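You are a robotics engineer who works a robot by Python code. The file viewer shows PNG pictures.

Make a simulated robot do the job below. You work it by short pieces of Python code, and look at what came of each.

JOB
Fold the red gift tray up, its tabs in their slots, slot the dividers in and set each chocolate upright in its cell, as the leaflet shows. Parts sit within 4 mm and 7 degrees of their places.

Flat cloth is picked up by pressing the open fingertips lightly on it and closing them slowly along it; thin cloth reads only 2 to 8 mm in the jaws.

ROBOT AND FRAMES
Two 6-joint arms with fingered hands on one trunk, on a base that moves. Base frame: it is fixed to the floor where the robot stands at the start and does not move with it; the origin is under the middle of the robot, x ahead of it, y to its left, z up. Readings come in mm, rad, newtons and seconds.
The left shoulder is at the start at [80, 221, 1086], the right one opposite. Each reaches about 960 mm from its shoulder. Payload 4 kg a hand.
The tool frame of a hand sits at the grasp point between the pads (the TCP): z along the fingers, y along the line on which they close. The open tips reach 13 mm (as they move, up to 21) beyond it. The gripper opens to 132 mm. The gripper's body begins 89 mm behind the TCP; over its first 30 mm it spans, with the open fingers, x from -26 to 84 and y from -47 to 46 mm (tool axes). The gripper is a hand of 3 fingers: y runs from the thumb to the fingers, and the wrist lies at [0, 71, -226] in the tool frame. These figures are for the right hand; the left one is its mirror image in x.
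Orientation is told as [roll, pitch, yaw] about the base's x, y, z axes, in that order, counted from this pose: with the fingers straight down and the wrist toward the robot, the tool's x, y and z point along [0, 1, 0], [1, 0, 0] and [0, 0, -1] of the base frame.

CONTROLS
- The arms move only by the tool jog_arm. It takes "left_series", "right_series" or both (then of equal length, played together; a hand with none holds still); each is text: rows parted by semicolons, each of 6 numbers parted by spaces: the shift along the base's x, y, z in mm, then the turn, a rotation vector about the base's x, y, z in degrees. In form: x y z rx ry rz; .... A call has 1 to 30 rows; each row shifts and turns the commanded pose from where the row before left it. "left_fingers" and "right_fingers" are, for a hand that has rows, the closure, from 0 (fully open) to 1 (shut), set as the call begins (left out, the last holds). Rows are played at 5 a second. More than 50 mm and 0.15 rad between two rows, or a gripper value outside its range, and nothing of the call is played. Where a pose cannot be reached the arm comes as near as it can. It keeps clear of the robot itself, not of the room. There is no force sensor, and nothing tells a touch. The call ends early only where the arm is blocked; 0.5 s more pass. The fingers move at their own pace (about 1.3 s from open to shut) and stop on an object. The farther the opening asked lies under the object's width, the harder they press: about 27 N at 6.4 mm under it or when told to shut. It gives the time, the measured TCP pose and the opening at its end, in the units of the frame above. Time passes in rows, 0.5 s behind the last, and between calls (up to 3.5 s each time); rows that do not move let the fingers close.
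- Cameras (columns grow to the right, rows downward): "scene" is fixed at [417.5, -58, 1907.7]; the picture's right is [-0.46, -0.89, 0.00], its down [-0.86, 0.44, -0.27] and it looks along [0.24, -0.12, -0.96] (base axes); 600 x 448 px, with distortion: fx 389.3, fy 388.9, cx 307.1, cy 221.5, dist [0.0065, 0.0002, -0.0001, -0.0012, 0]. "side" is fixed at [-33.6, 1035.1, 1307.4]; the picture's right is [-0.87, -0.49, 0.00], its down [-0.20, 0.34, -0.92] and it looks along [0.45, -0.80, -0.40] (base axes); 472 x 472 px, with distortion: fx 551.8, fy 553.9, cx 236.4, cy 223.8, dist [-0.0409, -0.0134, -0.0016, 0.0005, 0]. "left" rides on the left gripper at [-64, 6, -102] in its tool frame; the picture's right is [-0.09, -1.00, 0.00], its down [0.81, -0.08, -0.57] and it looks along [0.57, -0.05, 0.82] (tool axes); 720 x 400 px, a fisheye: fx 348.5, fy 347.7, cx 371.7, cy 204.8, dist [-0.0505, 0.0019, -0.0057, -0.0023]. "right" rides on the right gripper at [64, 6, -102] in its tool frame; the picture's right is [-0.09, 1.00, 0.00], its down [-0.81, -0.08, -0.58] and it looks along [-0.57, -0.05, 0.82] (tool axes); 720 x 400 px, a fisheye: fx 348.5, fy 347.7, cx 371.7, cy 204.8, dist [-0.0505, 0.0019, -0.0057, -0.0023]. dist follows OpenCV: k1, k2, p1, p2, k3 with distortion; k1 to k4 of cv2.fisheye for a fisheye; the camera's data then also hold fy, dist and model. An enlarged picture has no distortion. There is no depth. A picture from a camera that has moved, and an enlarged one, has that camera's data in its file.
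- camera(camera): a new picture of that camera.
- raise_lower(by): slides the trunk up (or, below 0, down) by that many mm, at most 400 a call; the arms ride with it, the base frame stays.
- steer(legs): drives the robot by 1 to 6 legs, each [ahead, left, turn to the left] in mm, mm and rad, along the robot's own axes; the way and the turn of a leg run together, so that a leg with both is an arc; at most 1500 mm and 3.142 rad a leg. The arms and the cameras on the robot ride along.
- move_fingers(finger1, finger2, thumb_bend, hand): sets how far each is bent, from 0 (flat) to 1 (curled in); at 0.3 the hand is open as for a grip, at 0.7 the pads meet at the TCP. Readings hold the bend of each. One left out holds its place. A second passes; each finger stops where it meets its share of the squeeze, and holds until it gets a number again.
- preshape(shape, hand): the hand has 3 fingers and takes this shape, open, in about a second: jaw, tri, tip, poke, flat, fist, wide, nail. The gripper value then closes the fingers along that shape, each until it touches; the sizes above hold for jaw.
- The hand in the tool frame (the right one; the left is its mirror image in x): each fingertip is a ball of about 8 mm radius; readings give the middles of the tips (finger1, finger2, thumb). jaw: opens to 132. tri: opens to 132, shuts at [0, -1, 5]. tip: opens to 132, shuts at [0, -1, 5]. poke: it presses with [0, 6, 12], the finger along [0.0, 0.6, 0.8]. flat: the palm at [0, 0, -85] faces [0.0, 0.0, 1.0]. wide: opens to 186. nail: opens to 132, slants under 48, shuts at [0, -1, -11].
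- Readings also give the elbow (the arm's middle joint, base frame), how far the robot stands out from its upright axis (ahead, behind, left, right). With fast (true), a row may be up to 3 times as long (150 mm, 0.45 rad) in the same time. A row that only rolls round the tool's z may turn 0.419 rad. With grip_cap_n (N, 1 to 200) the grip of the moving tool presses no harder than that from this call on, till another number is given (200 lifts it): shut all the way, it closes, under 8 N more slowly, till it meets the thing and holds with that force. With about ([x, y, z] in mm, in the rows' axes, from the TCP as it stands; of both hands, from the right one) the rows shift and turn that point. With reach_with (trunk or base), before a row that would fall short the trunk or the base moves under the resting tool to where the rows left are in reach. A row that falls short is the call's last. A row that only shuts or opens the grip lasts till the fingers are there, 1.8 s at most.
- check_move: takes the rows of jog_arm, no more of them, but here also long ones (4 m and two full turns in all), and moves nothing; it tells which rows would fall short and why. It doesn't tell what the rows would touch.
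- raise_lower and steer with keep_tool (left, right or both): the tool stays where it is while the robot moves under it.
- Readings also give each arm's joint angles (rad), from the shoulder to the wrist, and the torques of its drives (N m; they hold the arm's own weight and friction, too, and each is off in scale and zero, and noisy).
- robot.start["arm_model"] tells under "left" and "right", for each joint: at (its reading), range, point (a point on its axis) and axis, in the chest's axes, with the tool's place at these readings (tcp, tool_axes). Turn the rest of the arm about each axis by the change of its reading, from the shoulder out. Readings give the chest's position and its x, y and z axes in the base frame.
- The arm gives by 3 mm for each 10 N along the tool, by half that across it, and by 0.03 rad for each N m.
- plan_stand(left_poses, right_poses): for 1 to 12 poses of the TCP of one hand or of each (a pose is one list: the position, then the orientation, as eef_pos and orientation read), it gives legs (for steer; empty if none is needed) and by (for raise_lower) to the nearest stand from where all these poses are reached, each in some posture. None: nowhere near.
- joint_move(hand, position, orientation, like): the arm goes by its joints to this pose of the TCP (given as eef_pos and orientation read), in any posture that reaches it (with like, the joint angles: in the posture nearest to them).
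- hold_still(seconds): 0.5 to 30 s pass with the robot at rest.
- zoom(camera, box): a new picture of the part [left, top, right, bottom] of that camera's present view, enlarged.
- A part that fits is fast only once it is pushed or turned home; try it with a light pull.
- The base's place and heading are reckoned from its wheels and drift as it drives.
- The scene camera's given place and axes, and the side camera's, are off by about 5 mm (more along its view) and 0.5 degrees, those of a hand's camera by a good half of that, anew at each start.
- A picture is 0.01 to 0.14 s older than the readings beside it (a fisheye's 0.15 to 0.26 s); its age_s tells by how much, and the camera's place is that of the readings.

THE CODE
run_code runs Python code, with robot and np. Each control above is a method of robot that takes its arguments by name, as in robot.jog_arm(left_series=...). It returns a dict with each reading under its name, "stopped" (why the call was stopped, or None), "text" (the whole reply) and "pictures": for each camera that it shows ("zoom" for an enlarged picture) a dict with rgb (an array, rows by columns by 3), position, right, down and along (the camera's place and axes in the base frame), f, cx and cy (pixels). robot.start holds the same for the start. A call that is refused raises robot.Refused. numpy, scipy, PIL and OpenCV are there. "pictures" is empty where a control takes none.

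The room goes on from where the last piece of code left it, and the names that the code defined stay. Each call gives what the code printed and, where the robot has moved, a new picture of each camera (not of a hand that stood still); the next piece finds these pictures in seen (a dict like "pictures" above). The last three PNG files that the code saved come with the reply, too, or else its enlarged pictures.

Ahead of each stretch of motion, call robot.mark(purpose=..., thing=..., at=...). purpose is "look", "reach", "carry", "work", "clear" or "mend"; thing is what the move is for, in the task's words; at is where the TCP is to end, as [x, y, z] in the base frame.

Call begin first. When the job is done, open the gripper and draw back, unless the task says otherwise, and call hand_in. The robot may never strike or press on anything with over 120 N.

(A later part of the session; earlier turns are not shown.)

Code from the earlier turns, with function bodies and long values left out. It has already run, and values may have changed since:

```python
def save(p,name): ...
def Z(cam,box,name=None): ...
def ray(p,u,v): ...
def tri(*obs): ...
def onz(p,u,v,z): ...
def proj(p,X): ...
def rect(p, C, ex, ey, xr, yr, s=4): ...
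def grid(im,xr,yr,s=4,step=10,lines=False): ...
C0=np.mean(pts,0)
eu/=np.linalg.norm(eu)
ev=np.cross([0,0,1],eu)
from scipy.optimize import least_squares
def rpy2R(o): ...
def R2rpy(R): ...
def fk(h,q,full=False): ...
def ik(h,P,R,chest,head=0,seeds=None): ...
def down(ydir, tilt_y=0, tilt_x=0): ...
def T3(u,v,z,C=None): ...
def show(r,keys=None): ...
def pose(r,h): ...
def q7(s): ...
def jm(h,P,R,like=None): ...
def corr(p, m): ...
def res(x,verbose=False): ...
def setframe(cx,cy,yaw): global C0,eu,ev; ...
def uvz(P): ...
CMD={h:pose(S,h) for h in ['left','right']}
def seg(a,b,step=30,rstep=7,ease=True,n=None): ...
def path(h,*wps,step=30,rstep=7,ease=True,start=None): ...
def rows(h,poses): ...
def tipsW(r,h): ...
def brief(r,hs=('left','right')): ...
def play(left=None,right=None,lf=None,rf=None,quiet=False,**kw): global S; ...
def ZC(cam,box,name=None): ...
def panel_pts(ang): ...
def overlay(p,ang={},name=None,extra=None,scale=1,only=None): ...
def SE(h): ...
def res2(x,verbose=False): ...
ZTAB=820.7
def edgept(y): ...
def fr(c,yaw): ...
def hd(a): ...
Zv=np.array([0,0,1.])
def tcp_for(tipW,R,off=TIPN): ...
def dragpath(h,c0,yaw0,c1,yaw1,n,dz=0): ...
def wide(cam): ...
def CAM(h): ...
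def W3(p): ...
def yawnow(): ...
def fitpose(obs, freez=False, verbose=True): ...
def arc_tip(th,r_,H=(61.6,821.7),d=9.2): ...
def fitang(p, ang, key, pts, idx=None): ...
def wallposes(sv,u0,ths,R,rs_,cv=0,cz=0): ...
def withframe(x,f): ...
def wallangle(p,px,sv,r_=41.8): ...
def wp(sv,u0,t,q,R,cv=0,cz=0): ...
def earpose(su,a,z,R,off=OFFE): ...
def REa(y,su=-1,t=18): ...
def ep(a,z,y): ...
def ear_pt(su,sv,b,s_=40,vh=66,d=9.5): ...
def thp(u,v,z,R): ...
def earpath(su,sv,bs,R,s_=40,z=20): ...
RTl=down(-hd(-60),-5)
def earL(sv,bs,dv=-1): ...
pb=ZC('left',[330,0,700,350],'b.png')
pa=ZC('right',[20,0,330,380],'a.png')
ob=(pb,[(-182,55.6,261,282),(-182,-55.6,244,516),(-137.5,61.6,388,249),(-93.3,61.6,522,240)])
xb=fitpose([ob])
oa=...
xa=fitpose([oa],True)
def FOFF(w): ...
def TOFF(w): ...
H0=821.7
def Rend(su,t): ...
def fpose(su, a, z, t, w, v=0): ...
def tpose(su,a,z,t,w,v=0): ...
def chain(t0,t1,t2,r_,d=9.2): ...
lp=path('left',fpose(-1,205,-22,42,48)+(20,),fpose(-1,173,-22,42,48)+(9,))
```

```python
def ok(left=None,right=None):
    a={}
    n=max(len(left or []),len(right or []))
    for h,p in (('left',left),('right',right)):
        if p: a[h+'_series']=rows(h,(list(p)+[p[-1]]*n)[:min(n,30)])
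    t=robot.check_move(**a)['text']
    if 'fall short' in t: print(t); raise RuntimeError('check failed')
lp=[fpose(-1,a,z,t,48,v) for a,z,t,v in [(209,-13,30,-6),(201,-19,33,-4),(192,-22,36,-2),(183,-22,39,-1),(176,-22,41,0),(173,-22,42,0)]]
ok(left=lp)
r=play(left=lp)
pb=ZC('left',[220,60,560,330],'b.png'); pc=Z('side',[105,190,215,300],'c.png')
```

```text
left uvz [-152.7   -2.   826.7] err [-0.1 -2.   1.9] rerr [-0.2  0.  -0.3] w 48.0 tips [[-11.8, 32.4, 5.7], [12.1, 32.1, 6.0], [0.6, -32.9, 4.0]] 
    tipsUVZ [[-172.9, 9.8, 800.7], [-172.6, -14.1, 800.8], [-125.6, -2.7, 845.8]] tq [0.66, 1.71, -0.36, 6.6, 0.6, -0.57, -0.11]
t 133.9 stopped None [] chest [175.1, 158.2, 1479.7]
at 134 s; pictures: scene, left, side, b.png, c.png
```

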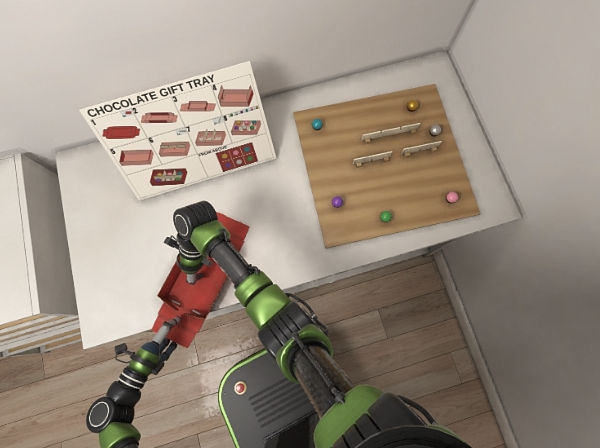

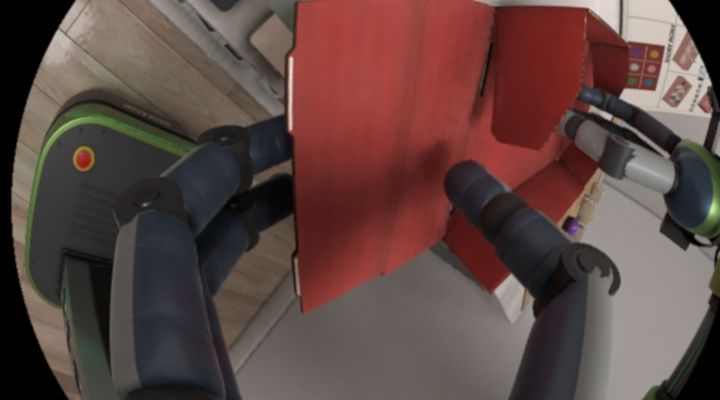

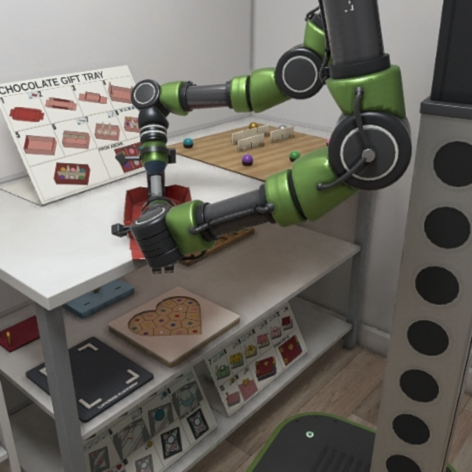

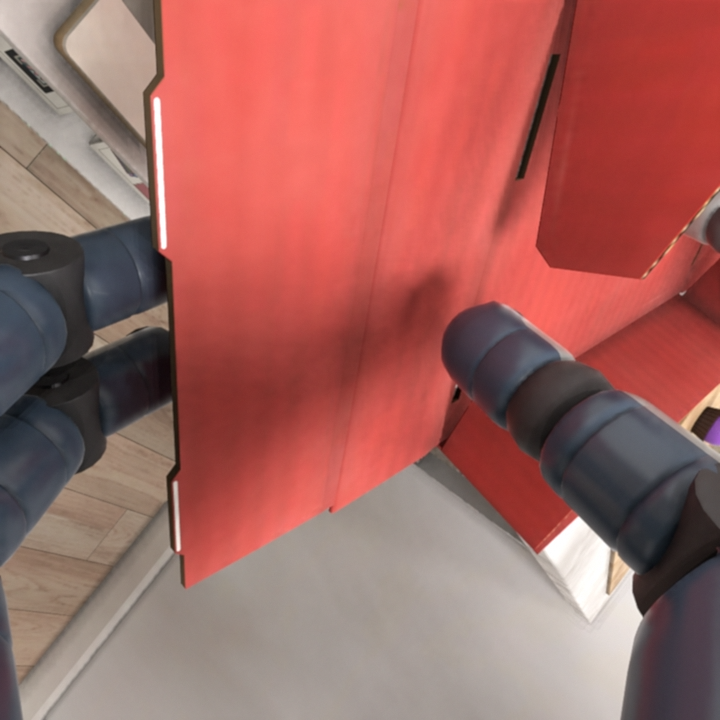

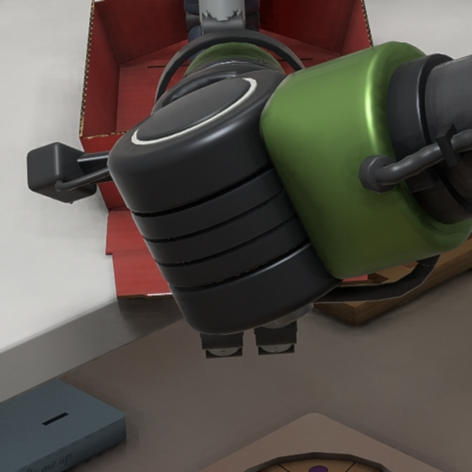

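```python
def chainposes(su,ks,t,w,fn=fpose,v=0):
    ts=np.broadcast_to(t,len(ks)); ws=np.broadcast_to(w,len(ks))
    return [fn(su,*chain(*k_),tt,ww,v) for k_,tt,ww in zip(ks,ts,ws)]
lp=[fpose(-1,173,-15,42,48,1)]+chainposes(-1,[(3,0,0,29),(12,3,3,29),(22,7,6,28),(32,11,9,28),(42,15,13,27),(51,19,16,27),(60,23,20,26)],42,48,v=1.5)
ok(left=lp)
robot.mark(purpose='work',thing='red gift tray: left end wall',at=lp[-1][0].round().tolist())
r=play(left=lp)
pb=ZC('left',[200,20,600,380],'b.png'); pa=ZC('right',[20,0,330,380],'a.png'); pc=Z('scene',[125,270,225,350],'c.png')
```

```text
left uvz [-101.7   -1.   917.1] err [-0.8 -2.5  1.6] rerr [-0.1  0.1 -0.3] w 47.7 tips [[-11.9, 32.8, 4.7], [12.5, 31.2, 5.3], [0.6, -32.9, 4.0]] 
    tipsUVZ [[-122.8, 10.9, 891.6], [-121.4, -13.5, 892.3], [-74.6, -1.7, 936.2]] tq [0.65, 2.15, -0.16, 8.08, 0.67, -0.19, -0.17]
t 136.1 stopped None [] chest [175.0, 158.3, 1478.8]
at 136 s; pictures: scene, right, left, side, b.png, a.png, c.png
```

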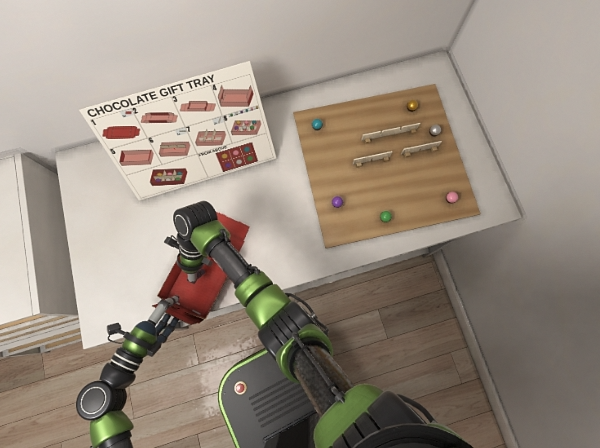

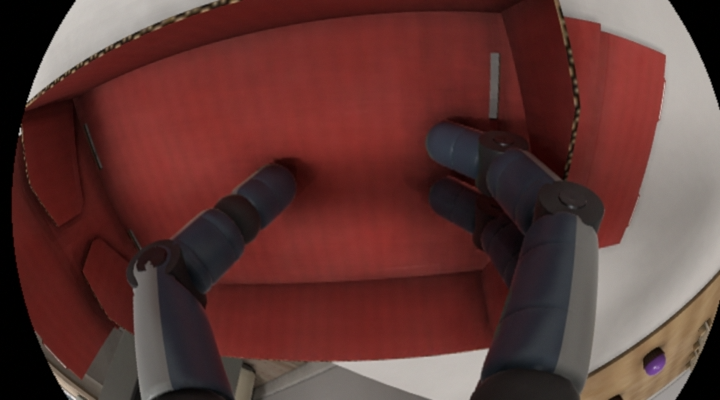

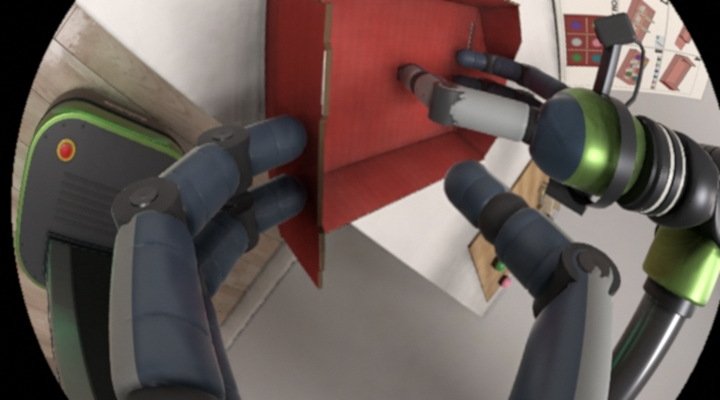

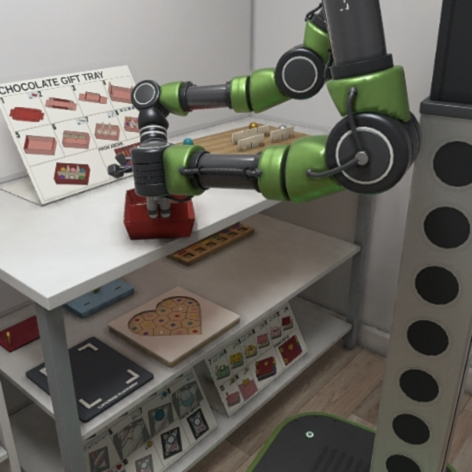

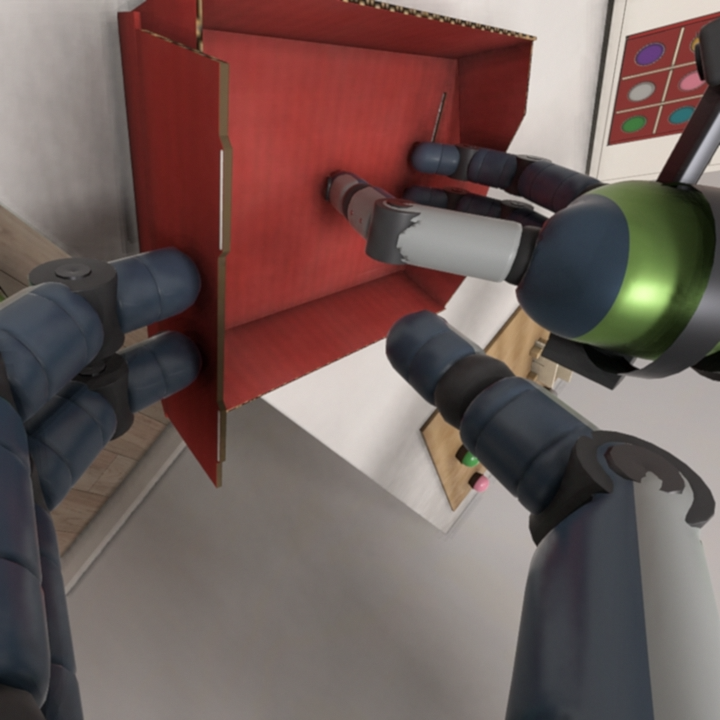

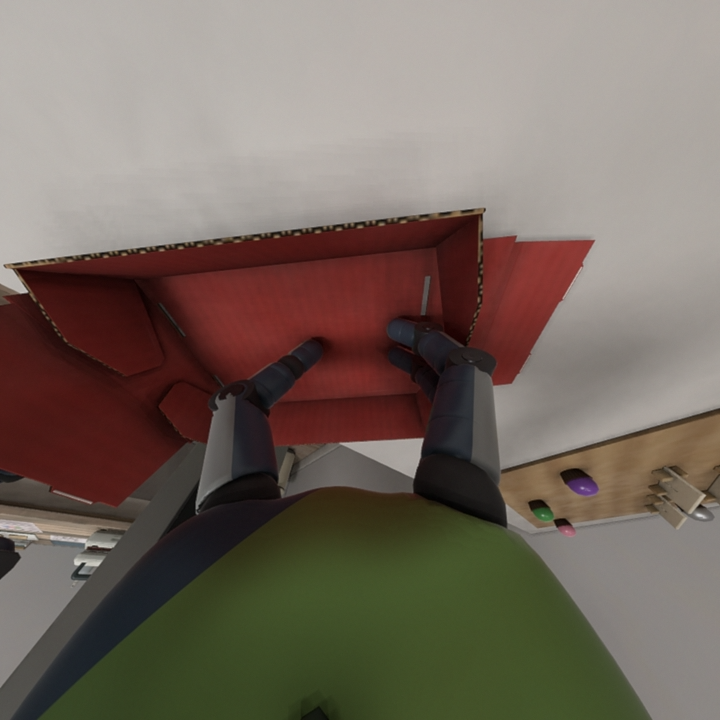

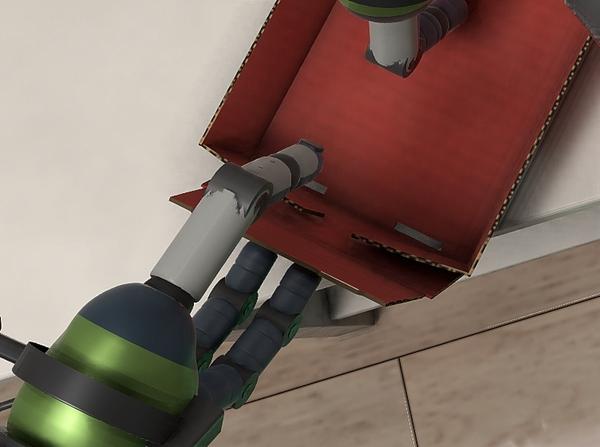

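```python
def onv(p,px,v):
    o,d=ray(p,*px); t=(v-(o-C0)@ev)/(d@ev); q=uvz(o+t*d); return np.array([q[0],q[2]-H0])
print('tip far',onv(pb,(223,62),56.1),'tip near',onv(pb,(219,487),-56.1),'wall top',onv(pb,(120,12),62.2),'root',onv(pb,(139,28),59))
print('tip near (right cam)',onv(pa,(122,505),-56.1))
print('F wall',withframe(xa,lambda:fitang(pa,{'F':78},['F'],[('F',3,4,266),('F',2,485,209)])))
overlay(pb,{'F':74,'N':74,'eFL':85,'eNL':85,'eFR':78,'eNR':78,'L':(62,20,17)},'a.png');
```

```text
tip far [-83.07  38.99] tip near [-114.59   83.45] wall top [-181.    182.04] root [  92.75 -347.13]
tip near (right cam) [-114.69   82.13]
{'F': np.float64(73.9)} res [-8.  2. -4.  2.]
F wall [73.92]
at 136 s; pictures: a.png
```

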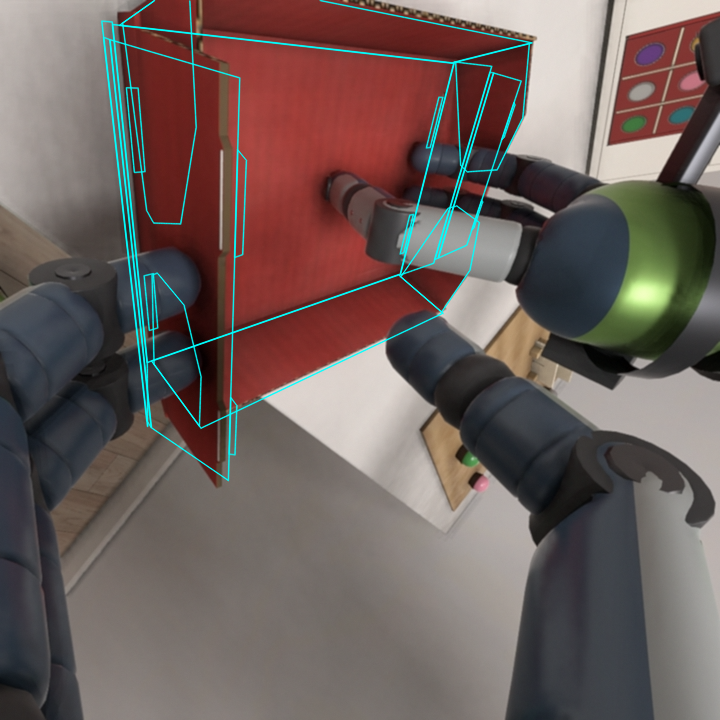

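```python
ks=[(72,16,14,25),(81,18,16,25),(87,23,20,25),(89,30,26,25),(89,38,33,25)]
print([chain(*k_).round() for k_ in ks])
lp=chainposes(-1,ks,[41,40,39,38,37],34,v=1.5)
ok(left=lp)
robot.mark(purpose='work',thing='red gift tray: left end wall',at=lp[-1][0].round().tolist())
r=play(left=lp,lf=1-34/185)
pb=ZC('left',[200,20,600,380],'b.png'); pa=ZC('right',[20,60,330,380],'a.png'); pc=Z('side',[110,165,210,255],'c.png')
```

```text
[array([113.,  71.]), array([100.,  73.]), array([88., 72.]), array([80., 68.]), array([74., 63.])]
left uvz [-57.7   1.  904.1] err [-0.6 -0.5  0.1] rerr [ 0.1  0.2 -0.3] w 34.9 tips [[-11.4, 23.9, 4.9], [12.4, 25.4, 5.1], [0.0, -26.8, 4.0]] 
    tipsUVZ [[-73.8, 12.5, 885.8], [-75.0, -11.3, 884.8], [-33.8, 0.9, 917.0]] tq [0.84, 4.99, -0.27, 7.09, 0.32, 0.04, -0.09]
t 137.6 stopped None [] chest [174.5, 158.6, 1478.9]
at 138 s; pictures: scene, left, side, b.png, a.png, c.png
```

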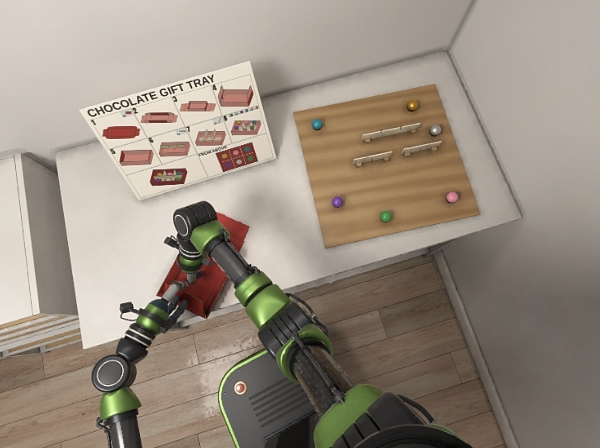

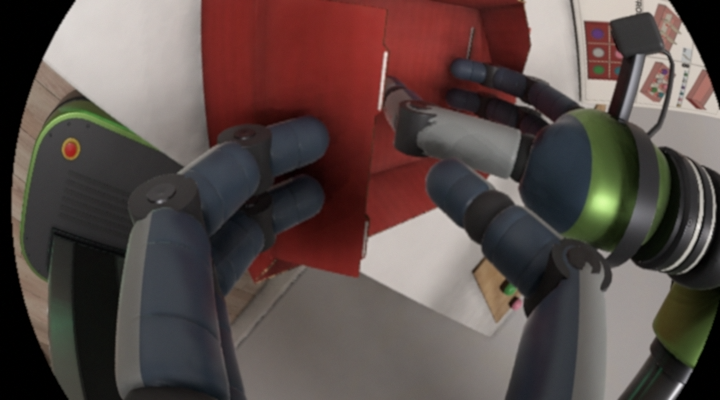

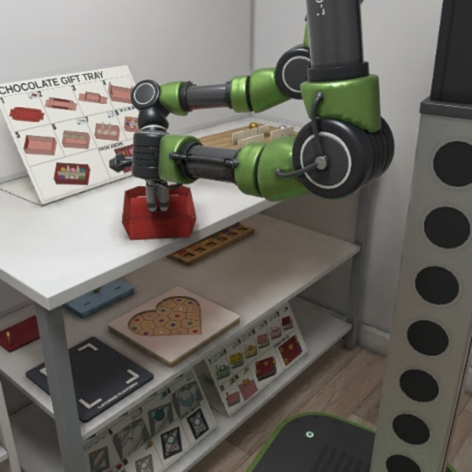

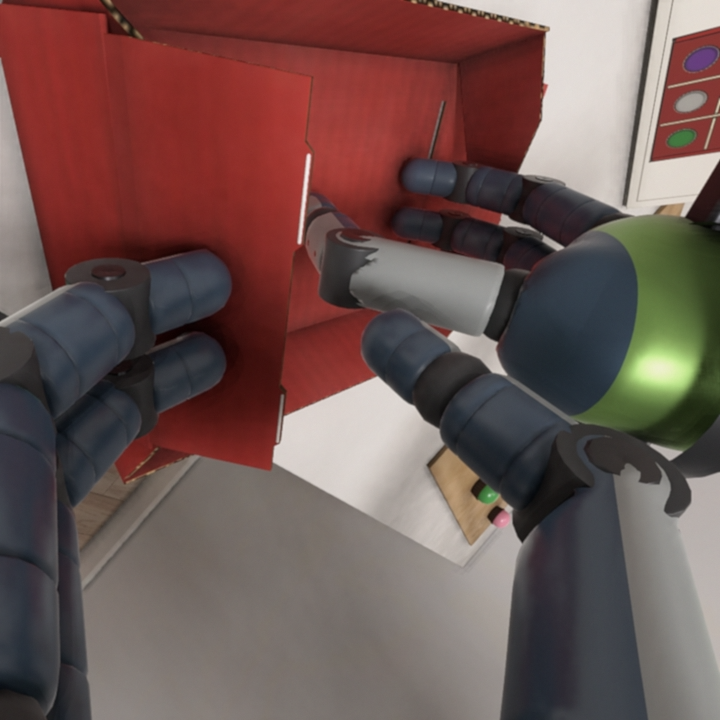

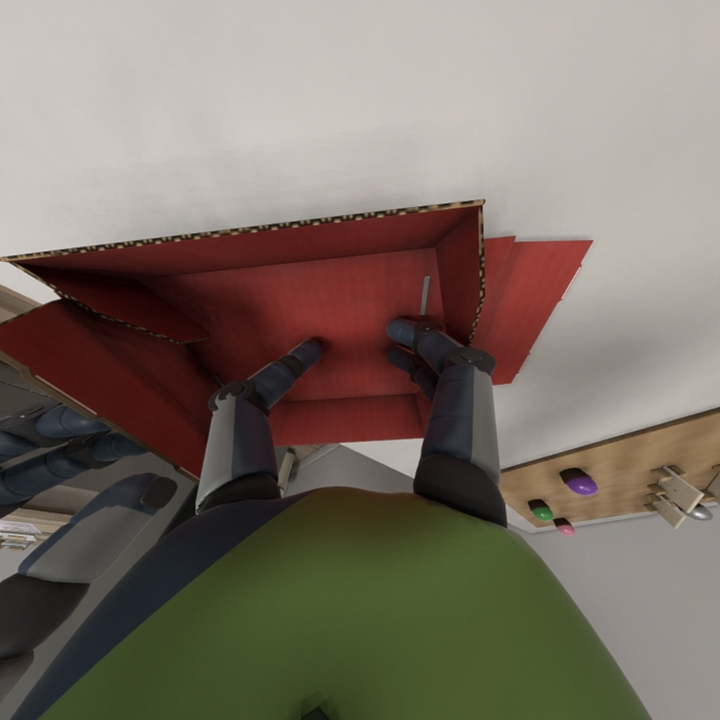

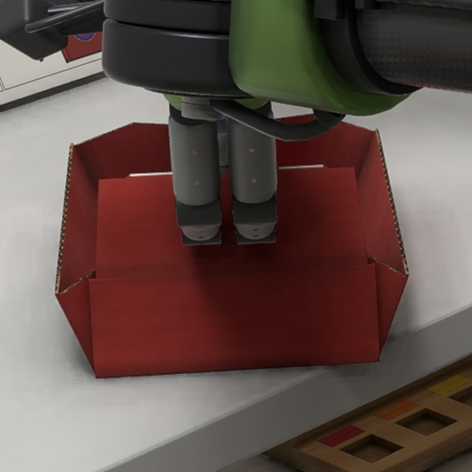

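```python
def fitall(obs,ang,keys,verbose=True,free=None):
    # obs: (pic,[(panel,vertex,px,py)]); keys may hold 'L0','L12','R0','R12'
    def mk(a):
        A=dict(ang)
        for k_,v in zip(keys,a):
            if k_[0] in 'LR' and k_[1] in '012':
                t=list(A.get(k_[0],(0,0,0)))
                if k_[1:]=='0': t[0]=v
                elif k_[1:]=='12': t[1]=t[2]=v/2
                else: t[int(k_[1])]=v
                A[k_[0]]=tuple(t)
            else: A[k_]=v
        return A
    def g(k_):
        if k_[0] in 'LR' and k_[1] in '012':
            t=ang.get(k_[0],(0,0,0)); return t[1]+t[2] if k_[1:]=='12' else t[int(k_[1])]
        return ang.get(k_,0)
    def rs(a):
        pp=panel_pts(mk(a)); return np.concatenate([proj(p,W3(pp[n][i]))[0]-[u,v] for p,L in obs for n,i,u,v in L])
    s_=least_squares(rs,[g(k_) for k_ in keys])
    if verbose: print({k_:round(float(v),1) for k_,v in zip(keys,s_.x)},'res',s_.fun.round(0))
    return mk(s_.x)
A0={'F':70,'N':70,'eFL':110,'eNL':110,'eFR':78,'eNR':78,'L':(100,25,25)}
A1=fitall([(pb,[('Lflap',2,309,77),('Lflap',3,272,470),('Lwall',2,103,13),('Lwall',3,116,464),('F',2,549,27)]),(pa,[('F',2,485,201),('eFL',3,183,344),('eFL',2,209,335)])],A0,['F','eFL','L0','L12'])
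overlay(pb,A1,'a.png'); overlay(pa,A1,'b.png');
```

```text
{'F': 71.2, 'eFL': 135.9, 'L0': 104.1, 'L12': 33.5} res [ -1.   8.  -3.  -2. -15.   9.  27.  -4.   4.   8.   6.  -2.  -4.  -3.  -1.   1.]
at 138 s; pictures: a.png, b.png
```

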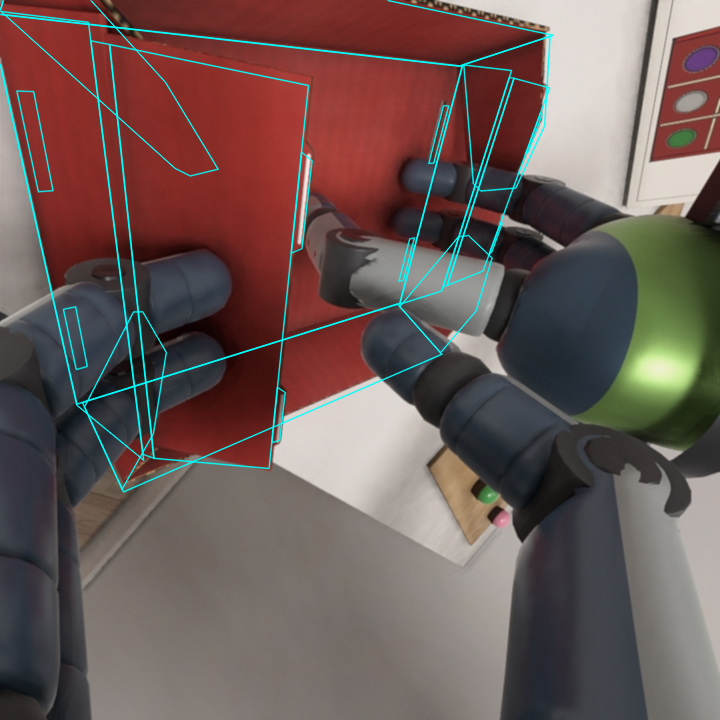

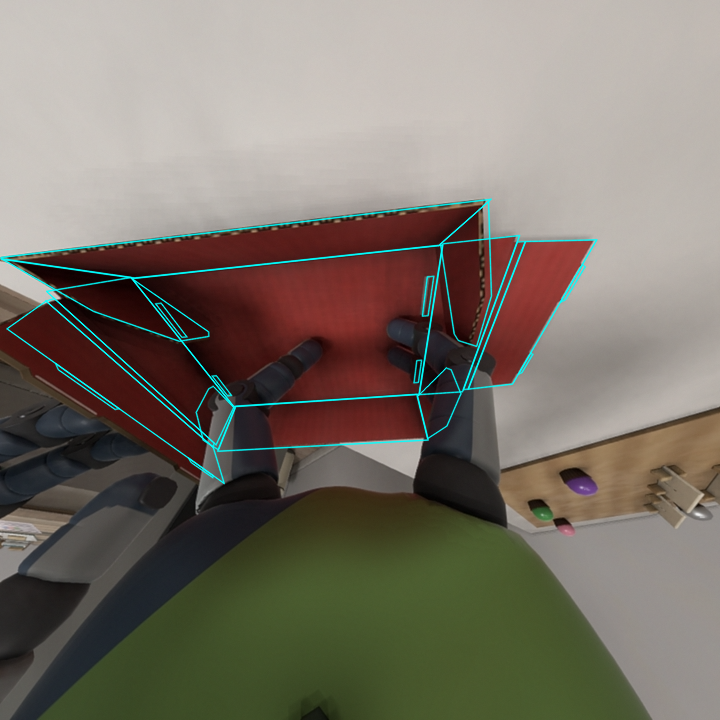

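```python
lp=[fpose(-1,a,z,37,34,1.5) for a,z in [(84,69),(98,72),(115,70),(133,64),(150,58)]]+[tpose(-1,a,z,t,34,1.5) for a,z,t in [(128,94,35),(148,95,33),(165,88,31)]]
ok(left=lp)
robot.mark(purpose='clear',thing='red gift tray: left end flap',at=lp[-1][0].round().tolist())
r=play(left=lp)
pb=ZC('left',[250,20,650,380],'b.png'); pa=ZC('right',[20,60,330,380],'a.png'); pc=Z('side',[110,165,210,255],'c.png')
```

```text
left hand would fall short: row 8 (row 8: the arm would meet the robot's body; short by 16.0 mm and 0.035 rad; the last pose is in reach with the trunk moved by 100.0 mm; with reach_with the robot looks for a place from which the rows are in reach)
left fingertips at the last pose, as now bent (base frame): [[550.0, 317.0, 884.0], [530.0, 303.0, 884.0], [566.0, 276.0, 911.0]]
Traceback (most recent call last):
  File "code75", line 3, in <module>
    ok(left=lp)
    ~~^^^^^^^^^
  File "code70", line 8, in ok
    if 'fall short' in t: print(t); raise RuntimeError('check failed')
                                    ^^^^^^^^^^^^^^^^^^^^^^^^^^^^^^^^^^
RuntimeError: check failed
at 138 s; pictures: scene, side
```

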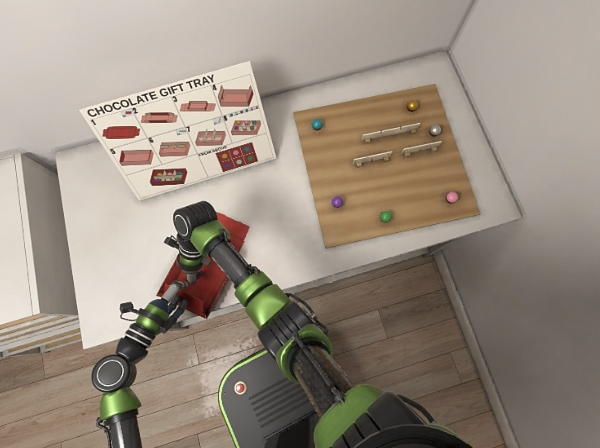

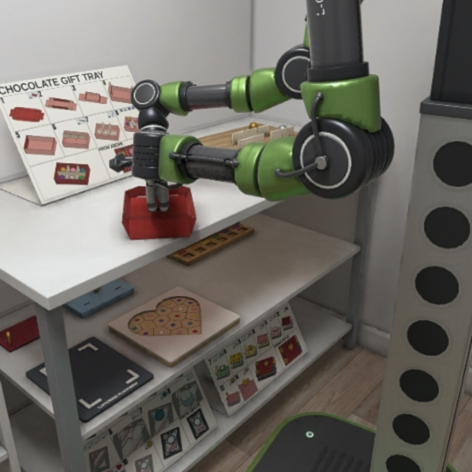

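```python
lp=[fpose(-1,a,z,t,34,1.5) for a,z,t in [(84,69,37),(98,72,36),(115,70,35),(133,66,34),(148,63,33),(158,66,32)]]
ok(left=lp)
r=play(left=lp)
RG=down(-ev)
P,R=CMD['right']
rp=path('right',(P+Zv*14,R,8),(P+Zv*58-eu*6,R,16),ease=False)
rp2=path('right',(T3(18,0,905),RG,20),start=rp[-1],rstep=12)
ok(right=rp+rp2)
robot.mark(purpose='reach',thing='red gift tray: both long walls',at=T3(18,0,849).round().tolist())
r=play(right=rp,quiet=True); r=play(right=rp2,rf=1-176/185)
pb=ZC('left',[250,20,650,380],'b.png'); pa=ZC('right',[90,0,610,400],'a.png'); pc=Z('side',[110,165,210,255],'c.png')
```

```text
left uvz [-141.1    0.2  903.9] err [-1.6 -1.3 -1.3] rerr [-0.   0.1 -0.3] w 35.3 tips [[-11.8, 25.8, 4.5], [12.4, 25.4, 5.1], [0.0, -26.8, 4.0]] 
    tipsUVZ [[-160.5, 12.1, 886.4], [-160.0, -12.1, 886.1], [-116.2, 0.1, 914.7]] tq [-0.52, 0.51, -0.23, 7.95, 0.44, 0.08, -0.05]
t 139.2 stopped None [] chest [174.1, 158.2, 1480.3]
Traceback (most recent call last):
  File "code76", line 11, in <module>
    r=play(right=rp,quiet=True); r=play(right=rp2,rf=1-176/185)
                                   ~~~~^^^^^^^^^^^^^^^^^^^^^^^^
  File "code19", line 49, in play
    r=robot.jog_arm(**a); S=r; LOG.append((a,{k:v for k,v in r.items() if k!='pictures'}))
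Refused: row 3 steps farther than a row can; nothing moved
at 141 s; pictures: scene, right, left, side
```

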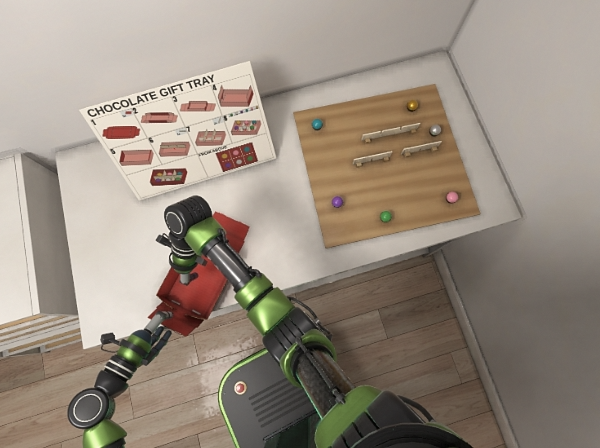

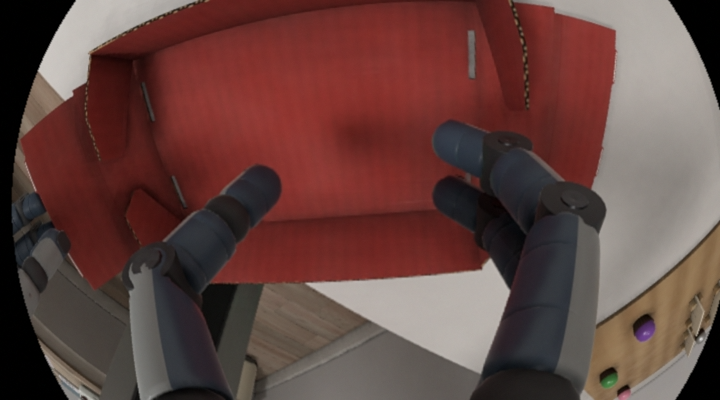

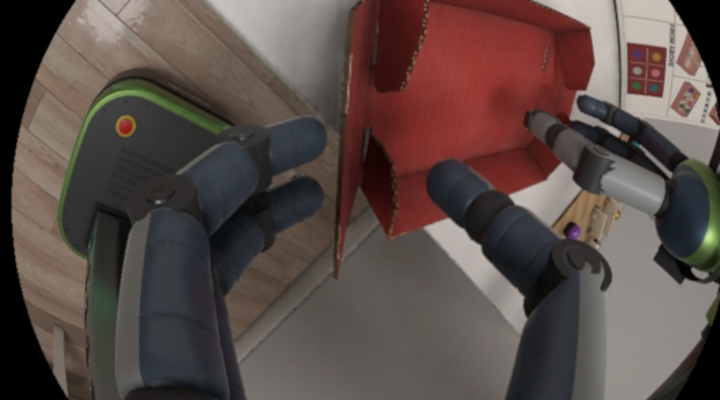

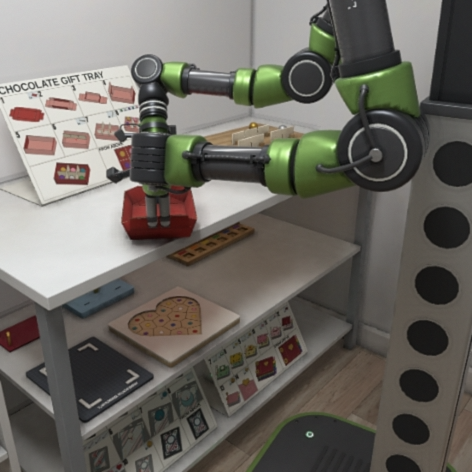

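```python
rp2=path('right',(T3(18,0,905),RG,20),rstep=8.2)
ok(right=rp2)
r=play(right=rp2,rf=1-176/185)
pb=ZC('left',[250,20,650,380],'b.png'); pa=ZC('right',[90,0,610,400],'a.png'); pc=Z('side',[110,165,210,255],'c.png')
```

```text
right uvz [ 18.    2.1 905.1] err [0.  2.1 0.1] rerr [0.2 0.2 0.2] w 176.3 tips [[11.8, 97.3, -8.9], [-12.5, 96.3, -9.2], [-0.2, -98.6, -10.8]] 
    tipsUVZ [[30.2, -95.1, 913.9], [5.9, -94.2, 914.4], [17.6, 100.7, 915.9]] tq [0.01, 14.04, 1.41, 12.63, 0.13, 0.72, 0.09]
t 143.8 stopped None [] chest [175.4, 159.4, 1478.5]
at 144 s; pictures: scene, right, side, b.png, a.png, c.png
```

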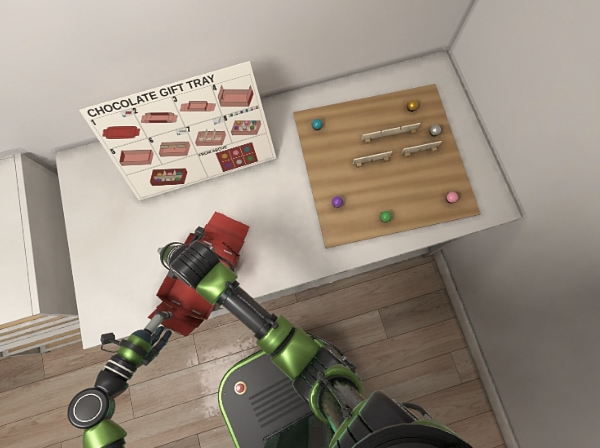

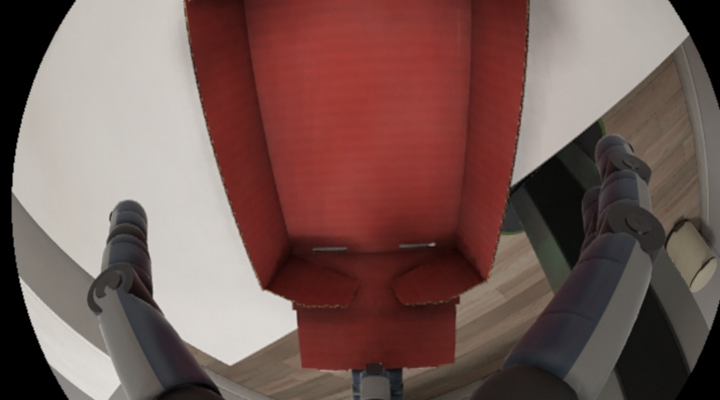

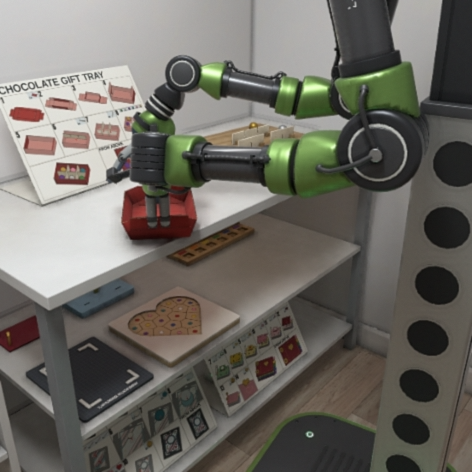

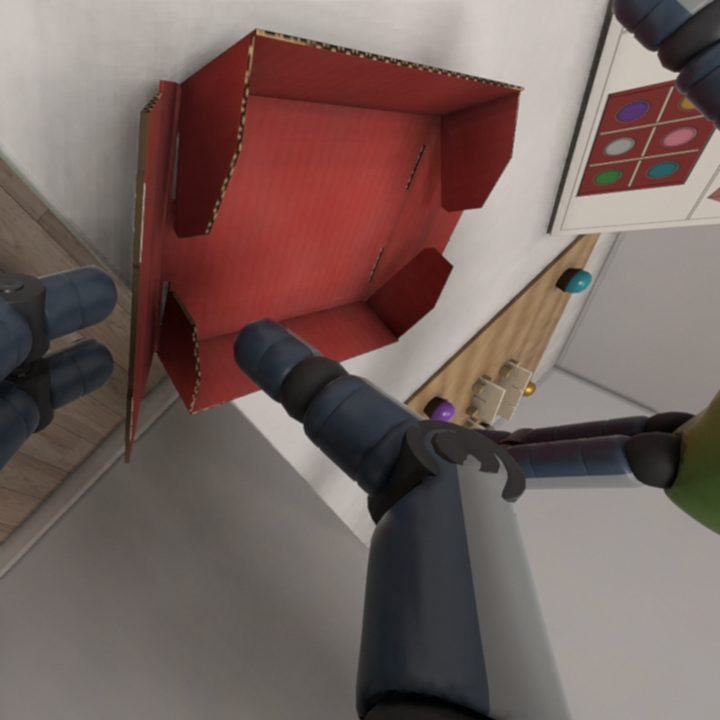

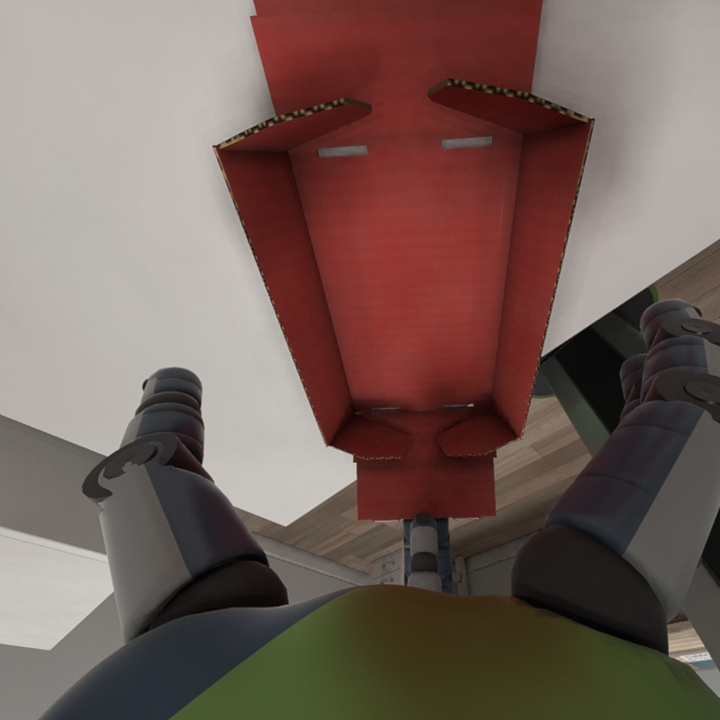

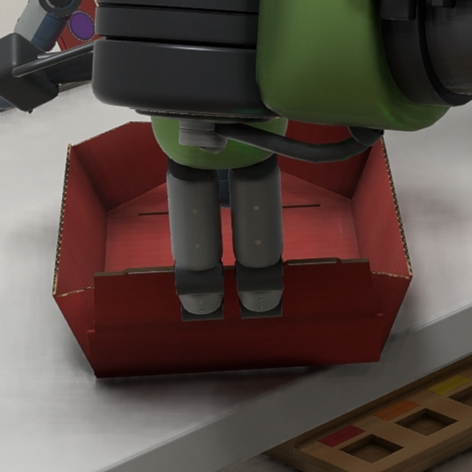

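```python
oa=(pa,[(91,45,319,153),(91,19.5,368,149),(91,-19.5,442,145),(91,-45,492,141),(-91,45,371,409),(-91,19.5,401,408),(-91,-19.5,443,406),(-91,-45,474,405),(137.5,61.6,251,16)])
xa=fitpose([oa],True); setframe(*xa[:3])
A1=fitall([(pa,[('F',2,214,147),('F',3,328,446),('N',2,594,118),('N',3,521,438),('Lflap',2,358,520),('Lflap',3,495,517),('Lwall',2,353,462),('Lwall',3,496,457),('eFR',3,353,100),('eNR',3,449,82),('eFL',3,405,457),('eNL',3,444,456)])],{'F':68,'N':68,'eFL':85,'eNL':85,'eFR':78,'eNR':78,'L':(55,4,4)},['F','N','eFL','eNL','eFR','eNR','L0','L12'])
RG=down(-ev)
r=play(right=path('right',(T3(18,-1.5,848),RG,12)),quiet=True)
robot.mark(purpose='work',thing='red gift tray: both long walls',at=T3(18,0,848).round().tolist())
r=play(right=[CMD['right']],rf=1-126/185,grip_cap_n=8)
pa=ZC('right',[90,0,610,400],'a.png'); pc=Z('side',[110,165,210,255],'c.png')
```

```text
pose [668.77 146.    35.72   0.02] maxres 1.3453206042685224
{'F': 70.6, 'N': 68.3, 'eFL': 77.5, 'eNL': 79.4, 'eFR': 79.8, 'eNR': 77.0, 'L0': 51.6, 'L12': 3.7} res [ 3. -2. -0.  1. -1.  2. -1.  1. -1. -0.  0. -1. -0.  0.  0.  0. -1.  0. -0. -0. -3. -1.  3. -1.]
right uvz [ 17.4   0.2 847.6] err [-0.6  1.7 -0.4] rerr [-0.   0.   0.3] w 149.6 tips [[11.5, 79.0, 1.6], [-12.3, 81.0, 0.8], [-0.1, -80.9, 1.6]] 
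    tipsUVZ [[29.4, -78.7, 846.1], [5.6, -80.9, 846.9], [16.8, 81.1, 845.9]] tq [0.6, 11.7, 1.02, 10.85, 0.24, 0.29, 0.06]
t 146.8 stopped None [] chest [175.4, 159.5, 1478.5]
at 148 s; pictures: scene, right, side, a.png, c.png
```

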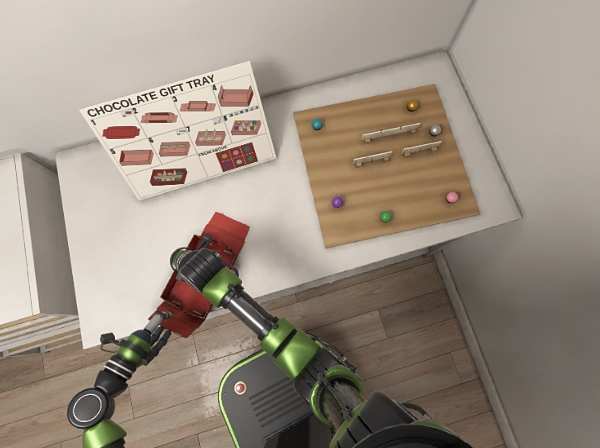

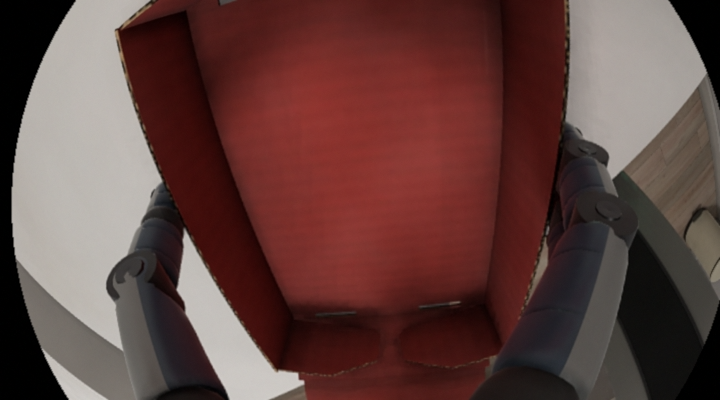

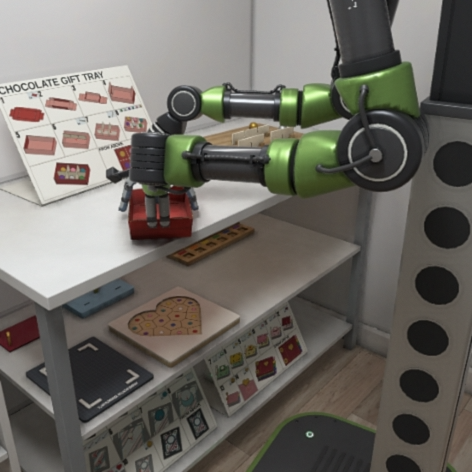

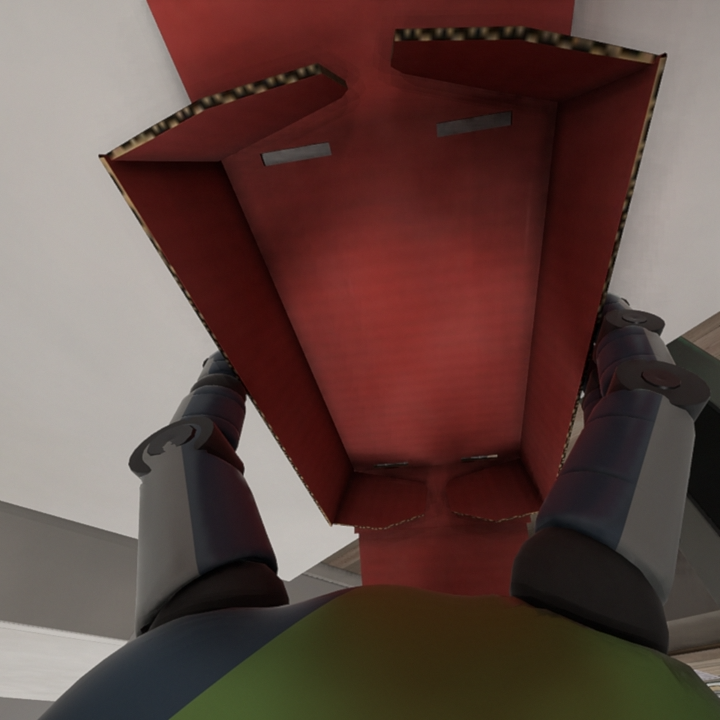

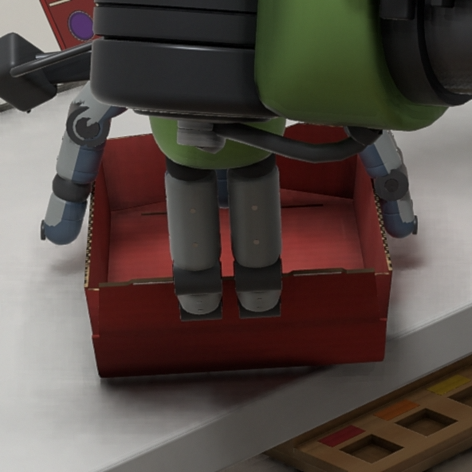

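```python
pa=ZC('right',[90,0,610,400],'a.png')
oa=(pa,[(91,45,263,160),(91,19.5,330,149),(91,-19.5,438,131),(91,-45,511,119),(-91,19.5,408,464),(-91,-19.5,463,458),(-91,-45,497,456)])
xa=fitpose([oa],True)
print(withframe(xa,lambda:fitall([(pa,[('F',2,102,156),('F',3,333,524),('N',2,663,55),('eFR',3,320,66),('eNR',3,395,35)])],{'F':84,'N':84,'eFR':78,'eNR':78},['F','N','eFR','eNR'])))
```

```text
pose [668.74 145.48  38.11  -0.97] maxres 1.369056127332044
{'F': 83.0, 'N': 83.3, 'eFR': 79.1, 'eNR': 76.4} res [-1.  1. -0.  4. -0.  1.  1. -0.  0.  0.]
{'F': np.float64(83.0186316380566), 'N': np.float64(83.2519533279171), 'eFR': np.float64(79.1236213563525), 'eNR': np.float64(76.40823609347001)}
at 148 s; pictures: a.png
```

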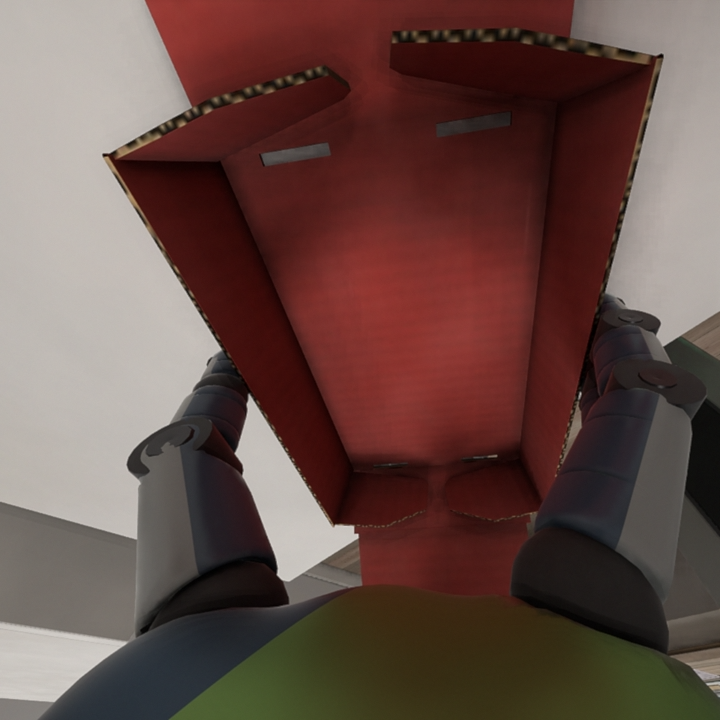

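```python
setframe(*xa[:3])
r=play(right=[CMD['right']]*5,rf=1-114/185,grip_cap_n=8)
pa=ZC('right',[90,0,610,400],'a.png'); pc=Z('side',[110,165,210,255],'c.png')
```

```text
right uvz [ 17.   -0.5 847.4] err [-0.6  1.4 -0.6] rerr [-0.2  0.3  0.6] w 127.6 tips [[11.2, 70.9, 5.9], [-12.3, 70.7, 6.0], [0.2, -71.1, 5.5]] 
    tipsUVZ [[25.9, -71.8, 841.9], [2.5, -70.8, 841.8], [19.4, 70.5, 841.5]] tq [0.54, 11.99, 1.16, 10.78, 0.2, 0.55, 0.02]
t 148.8 stopped None [] chest [175.3, 159.5, 1478.5]
at 149 s; pictures: scene, right, side, a.png, c.png
```

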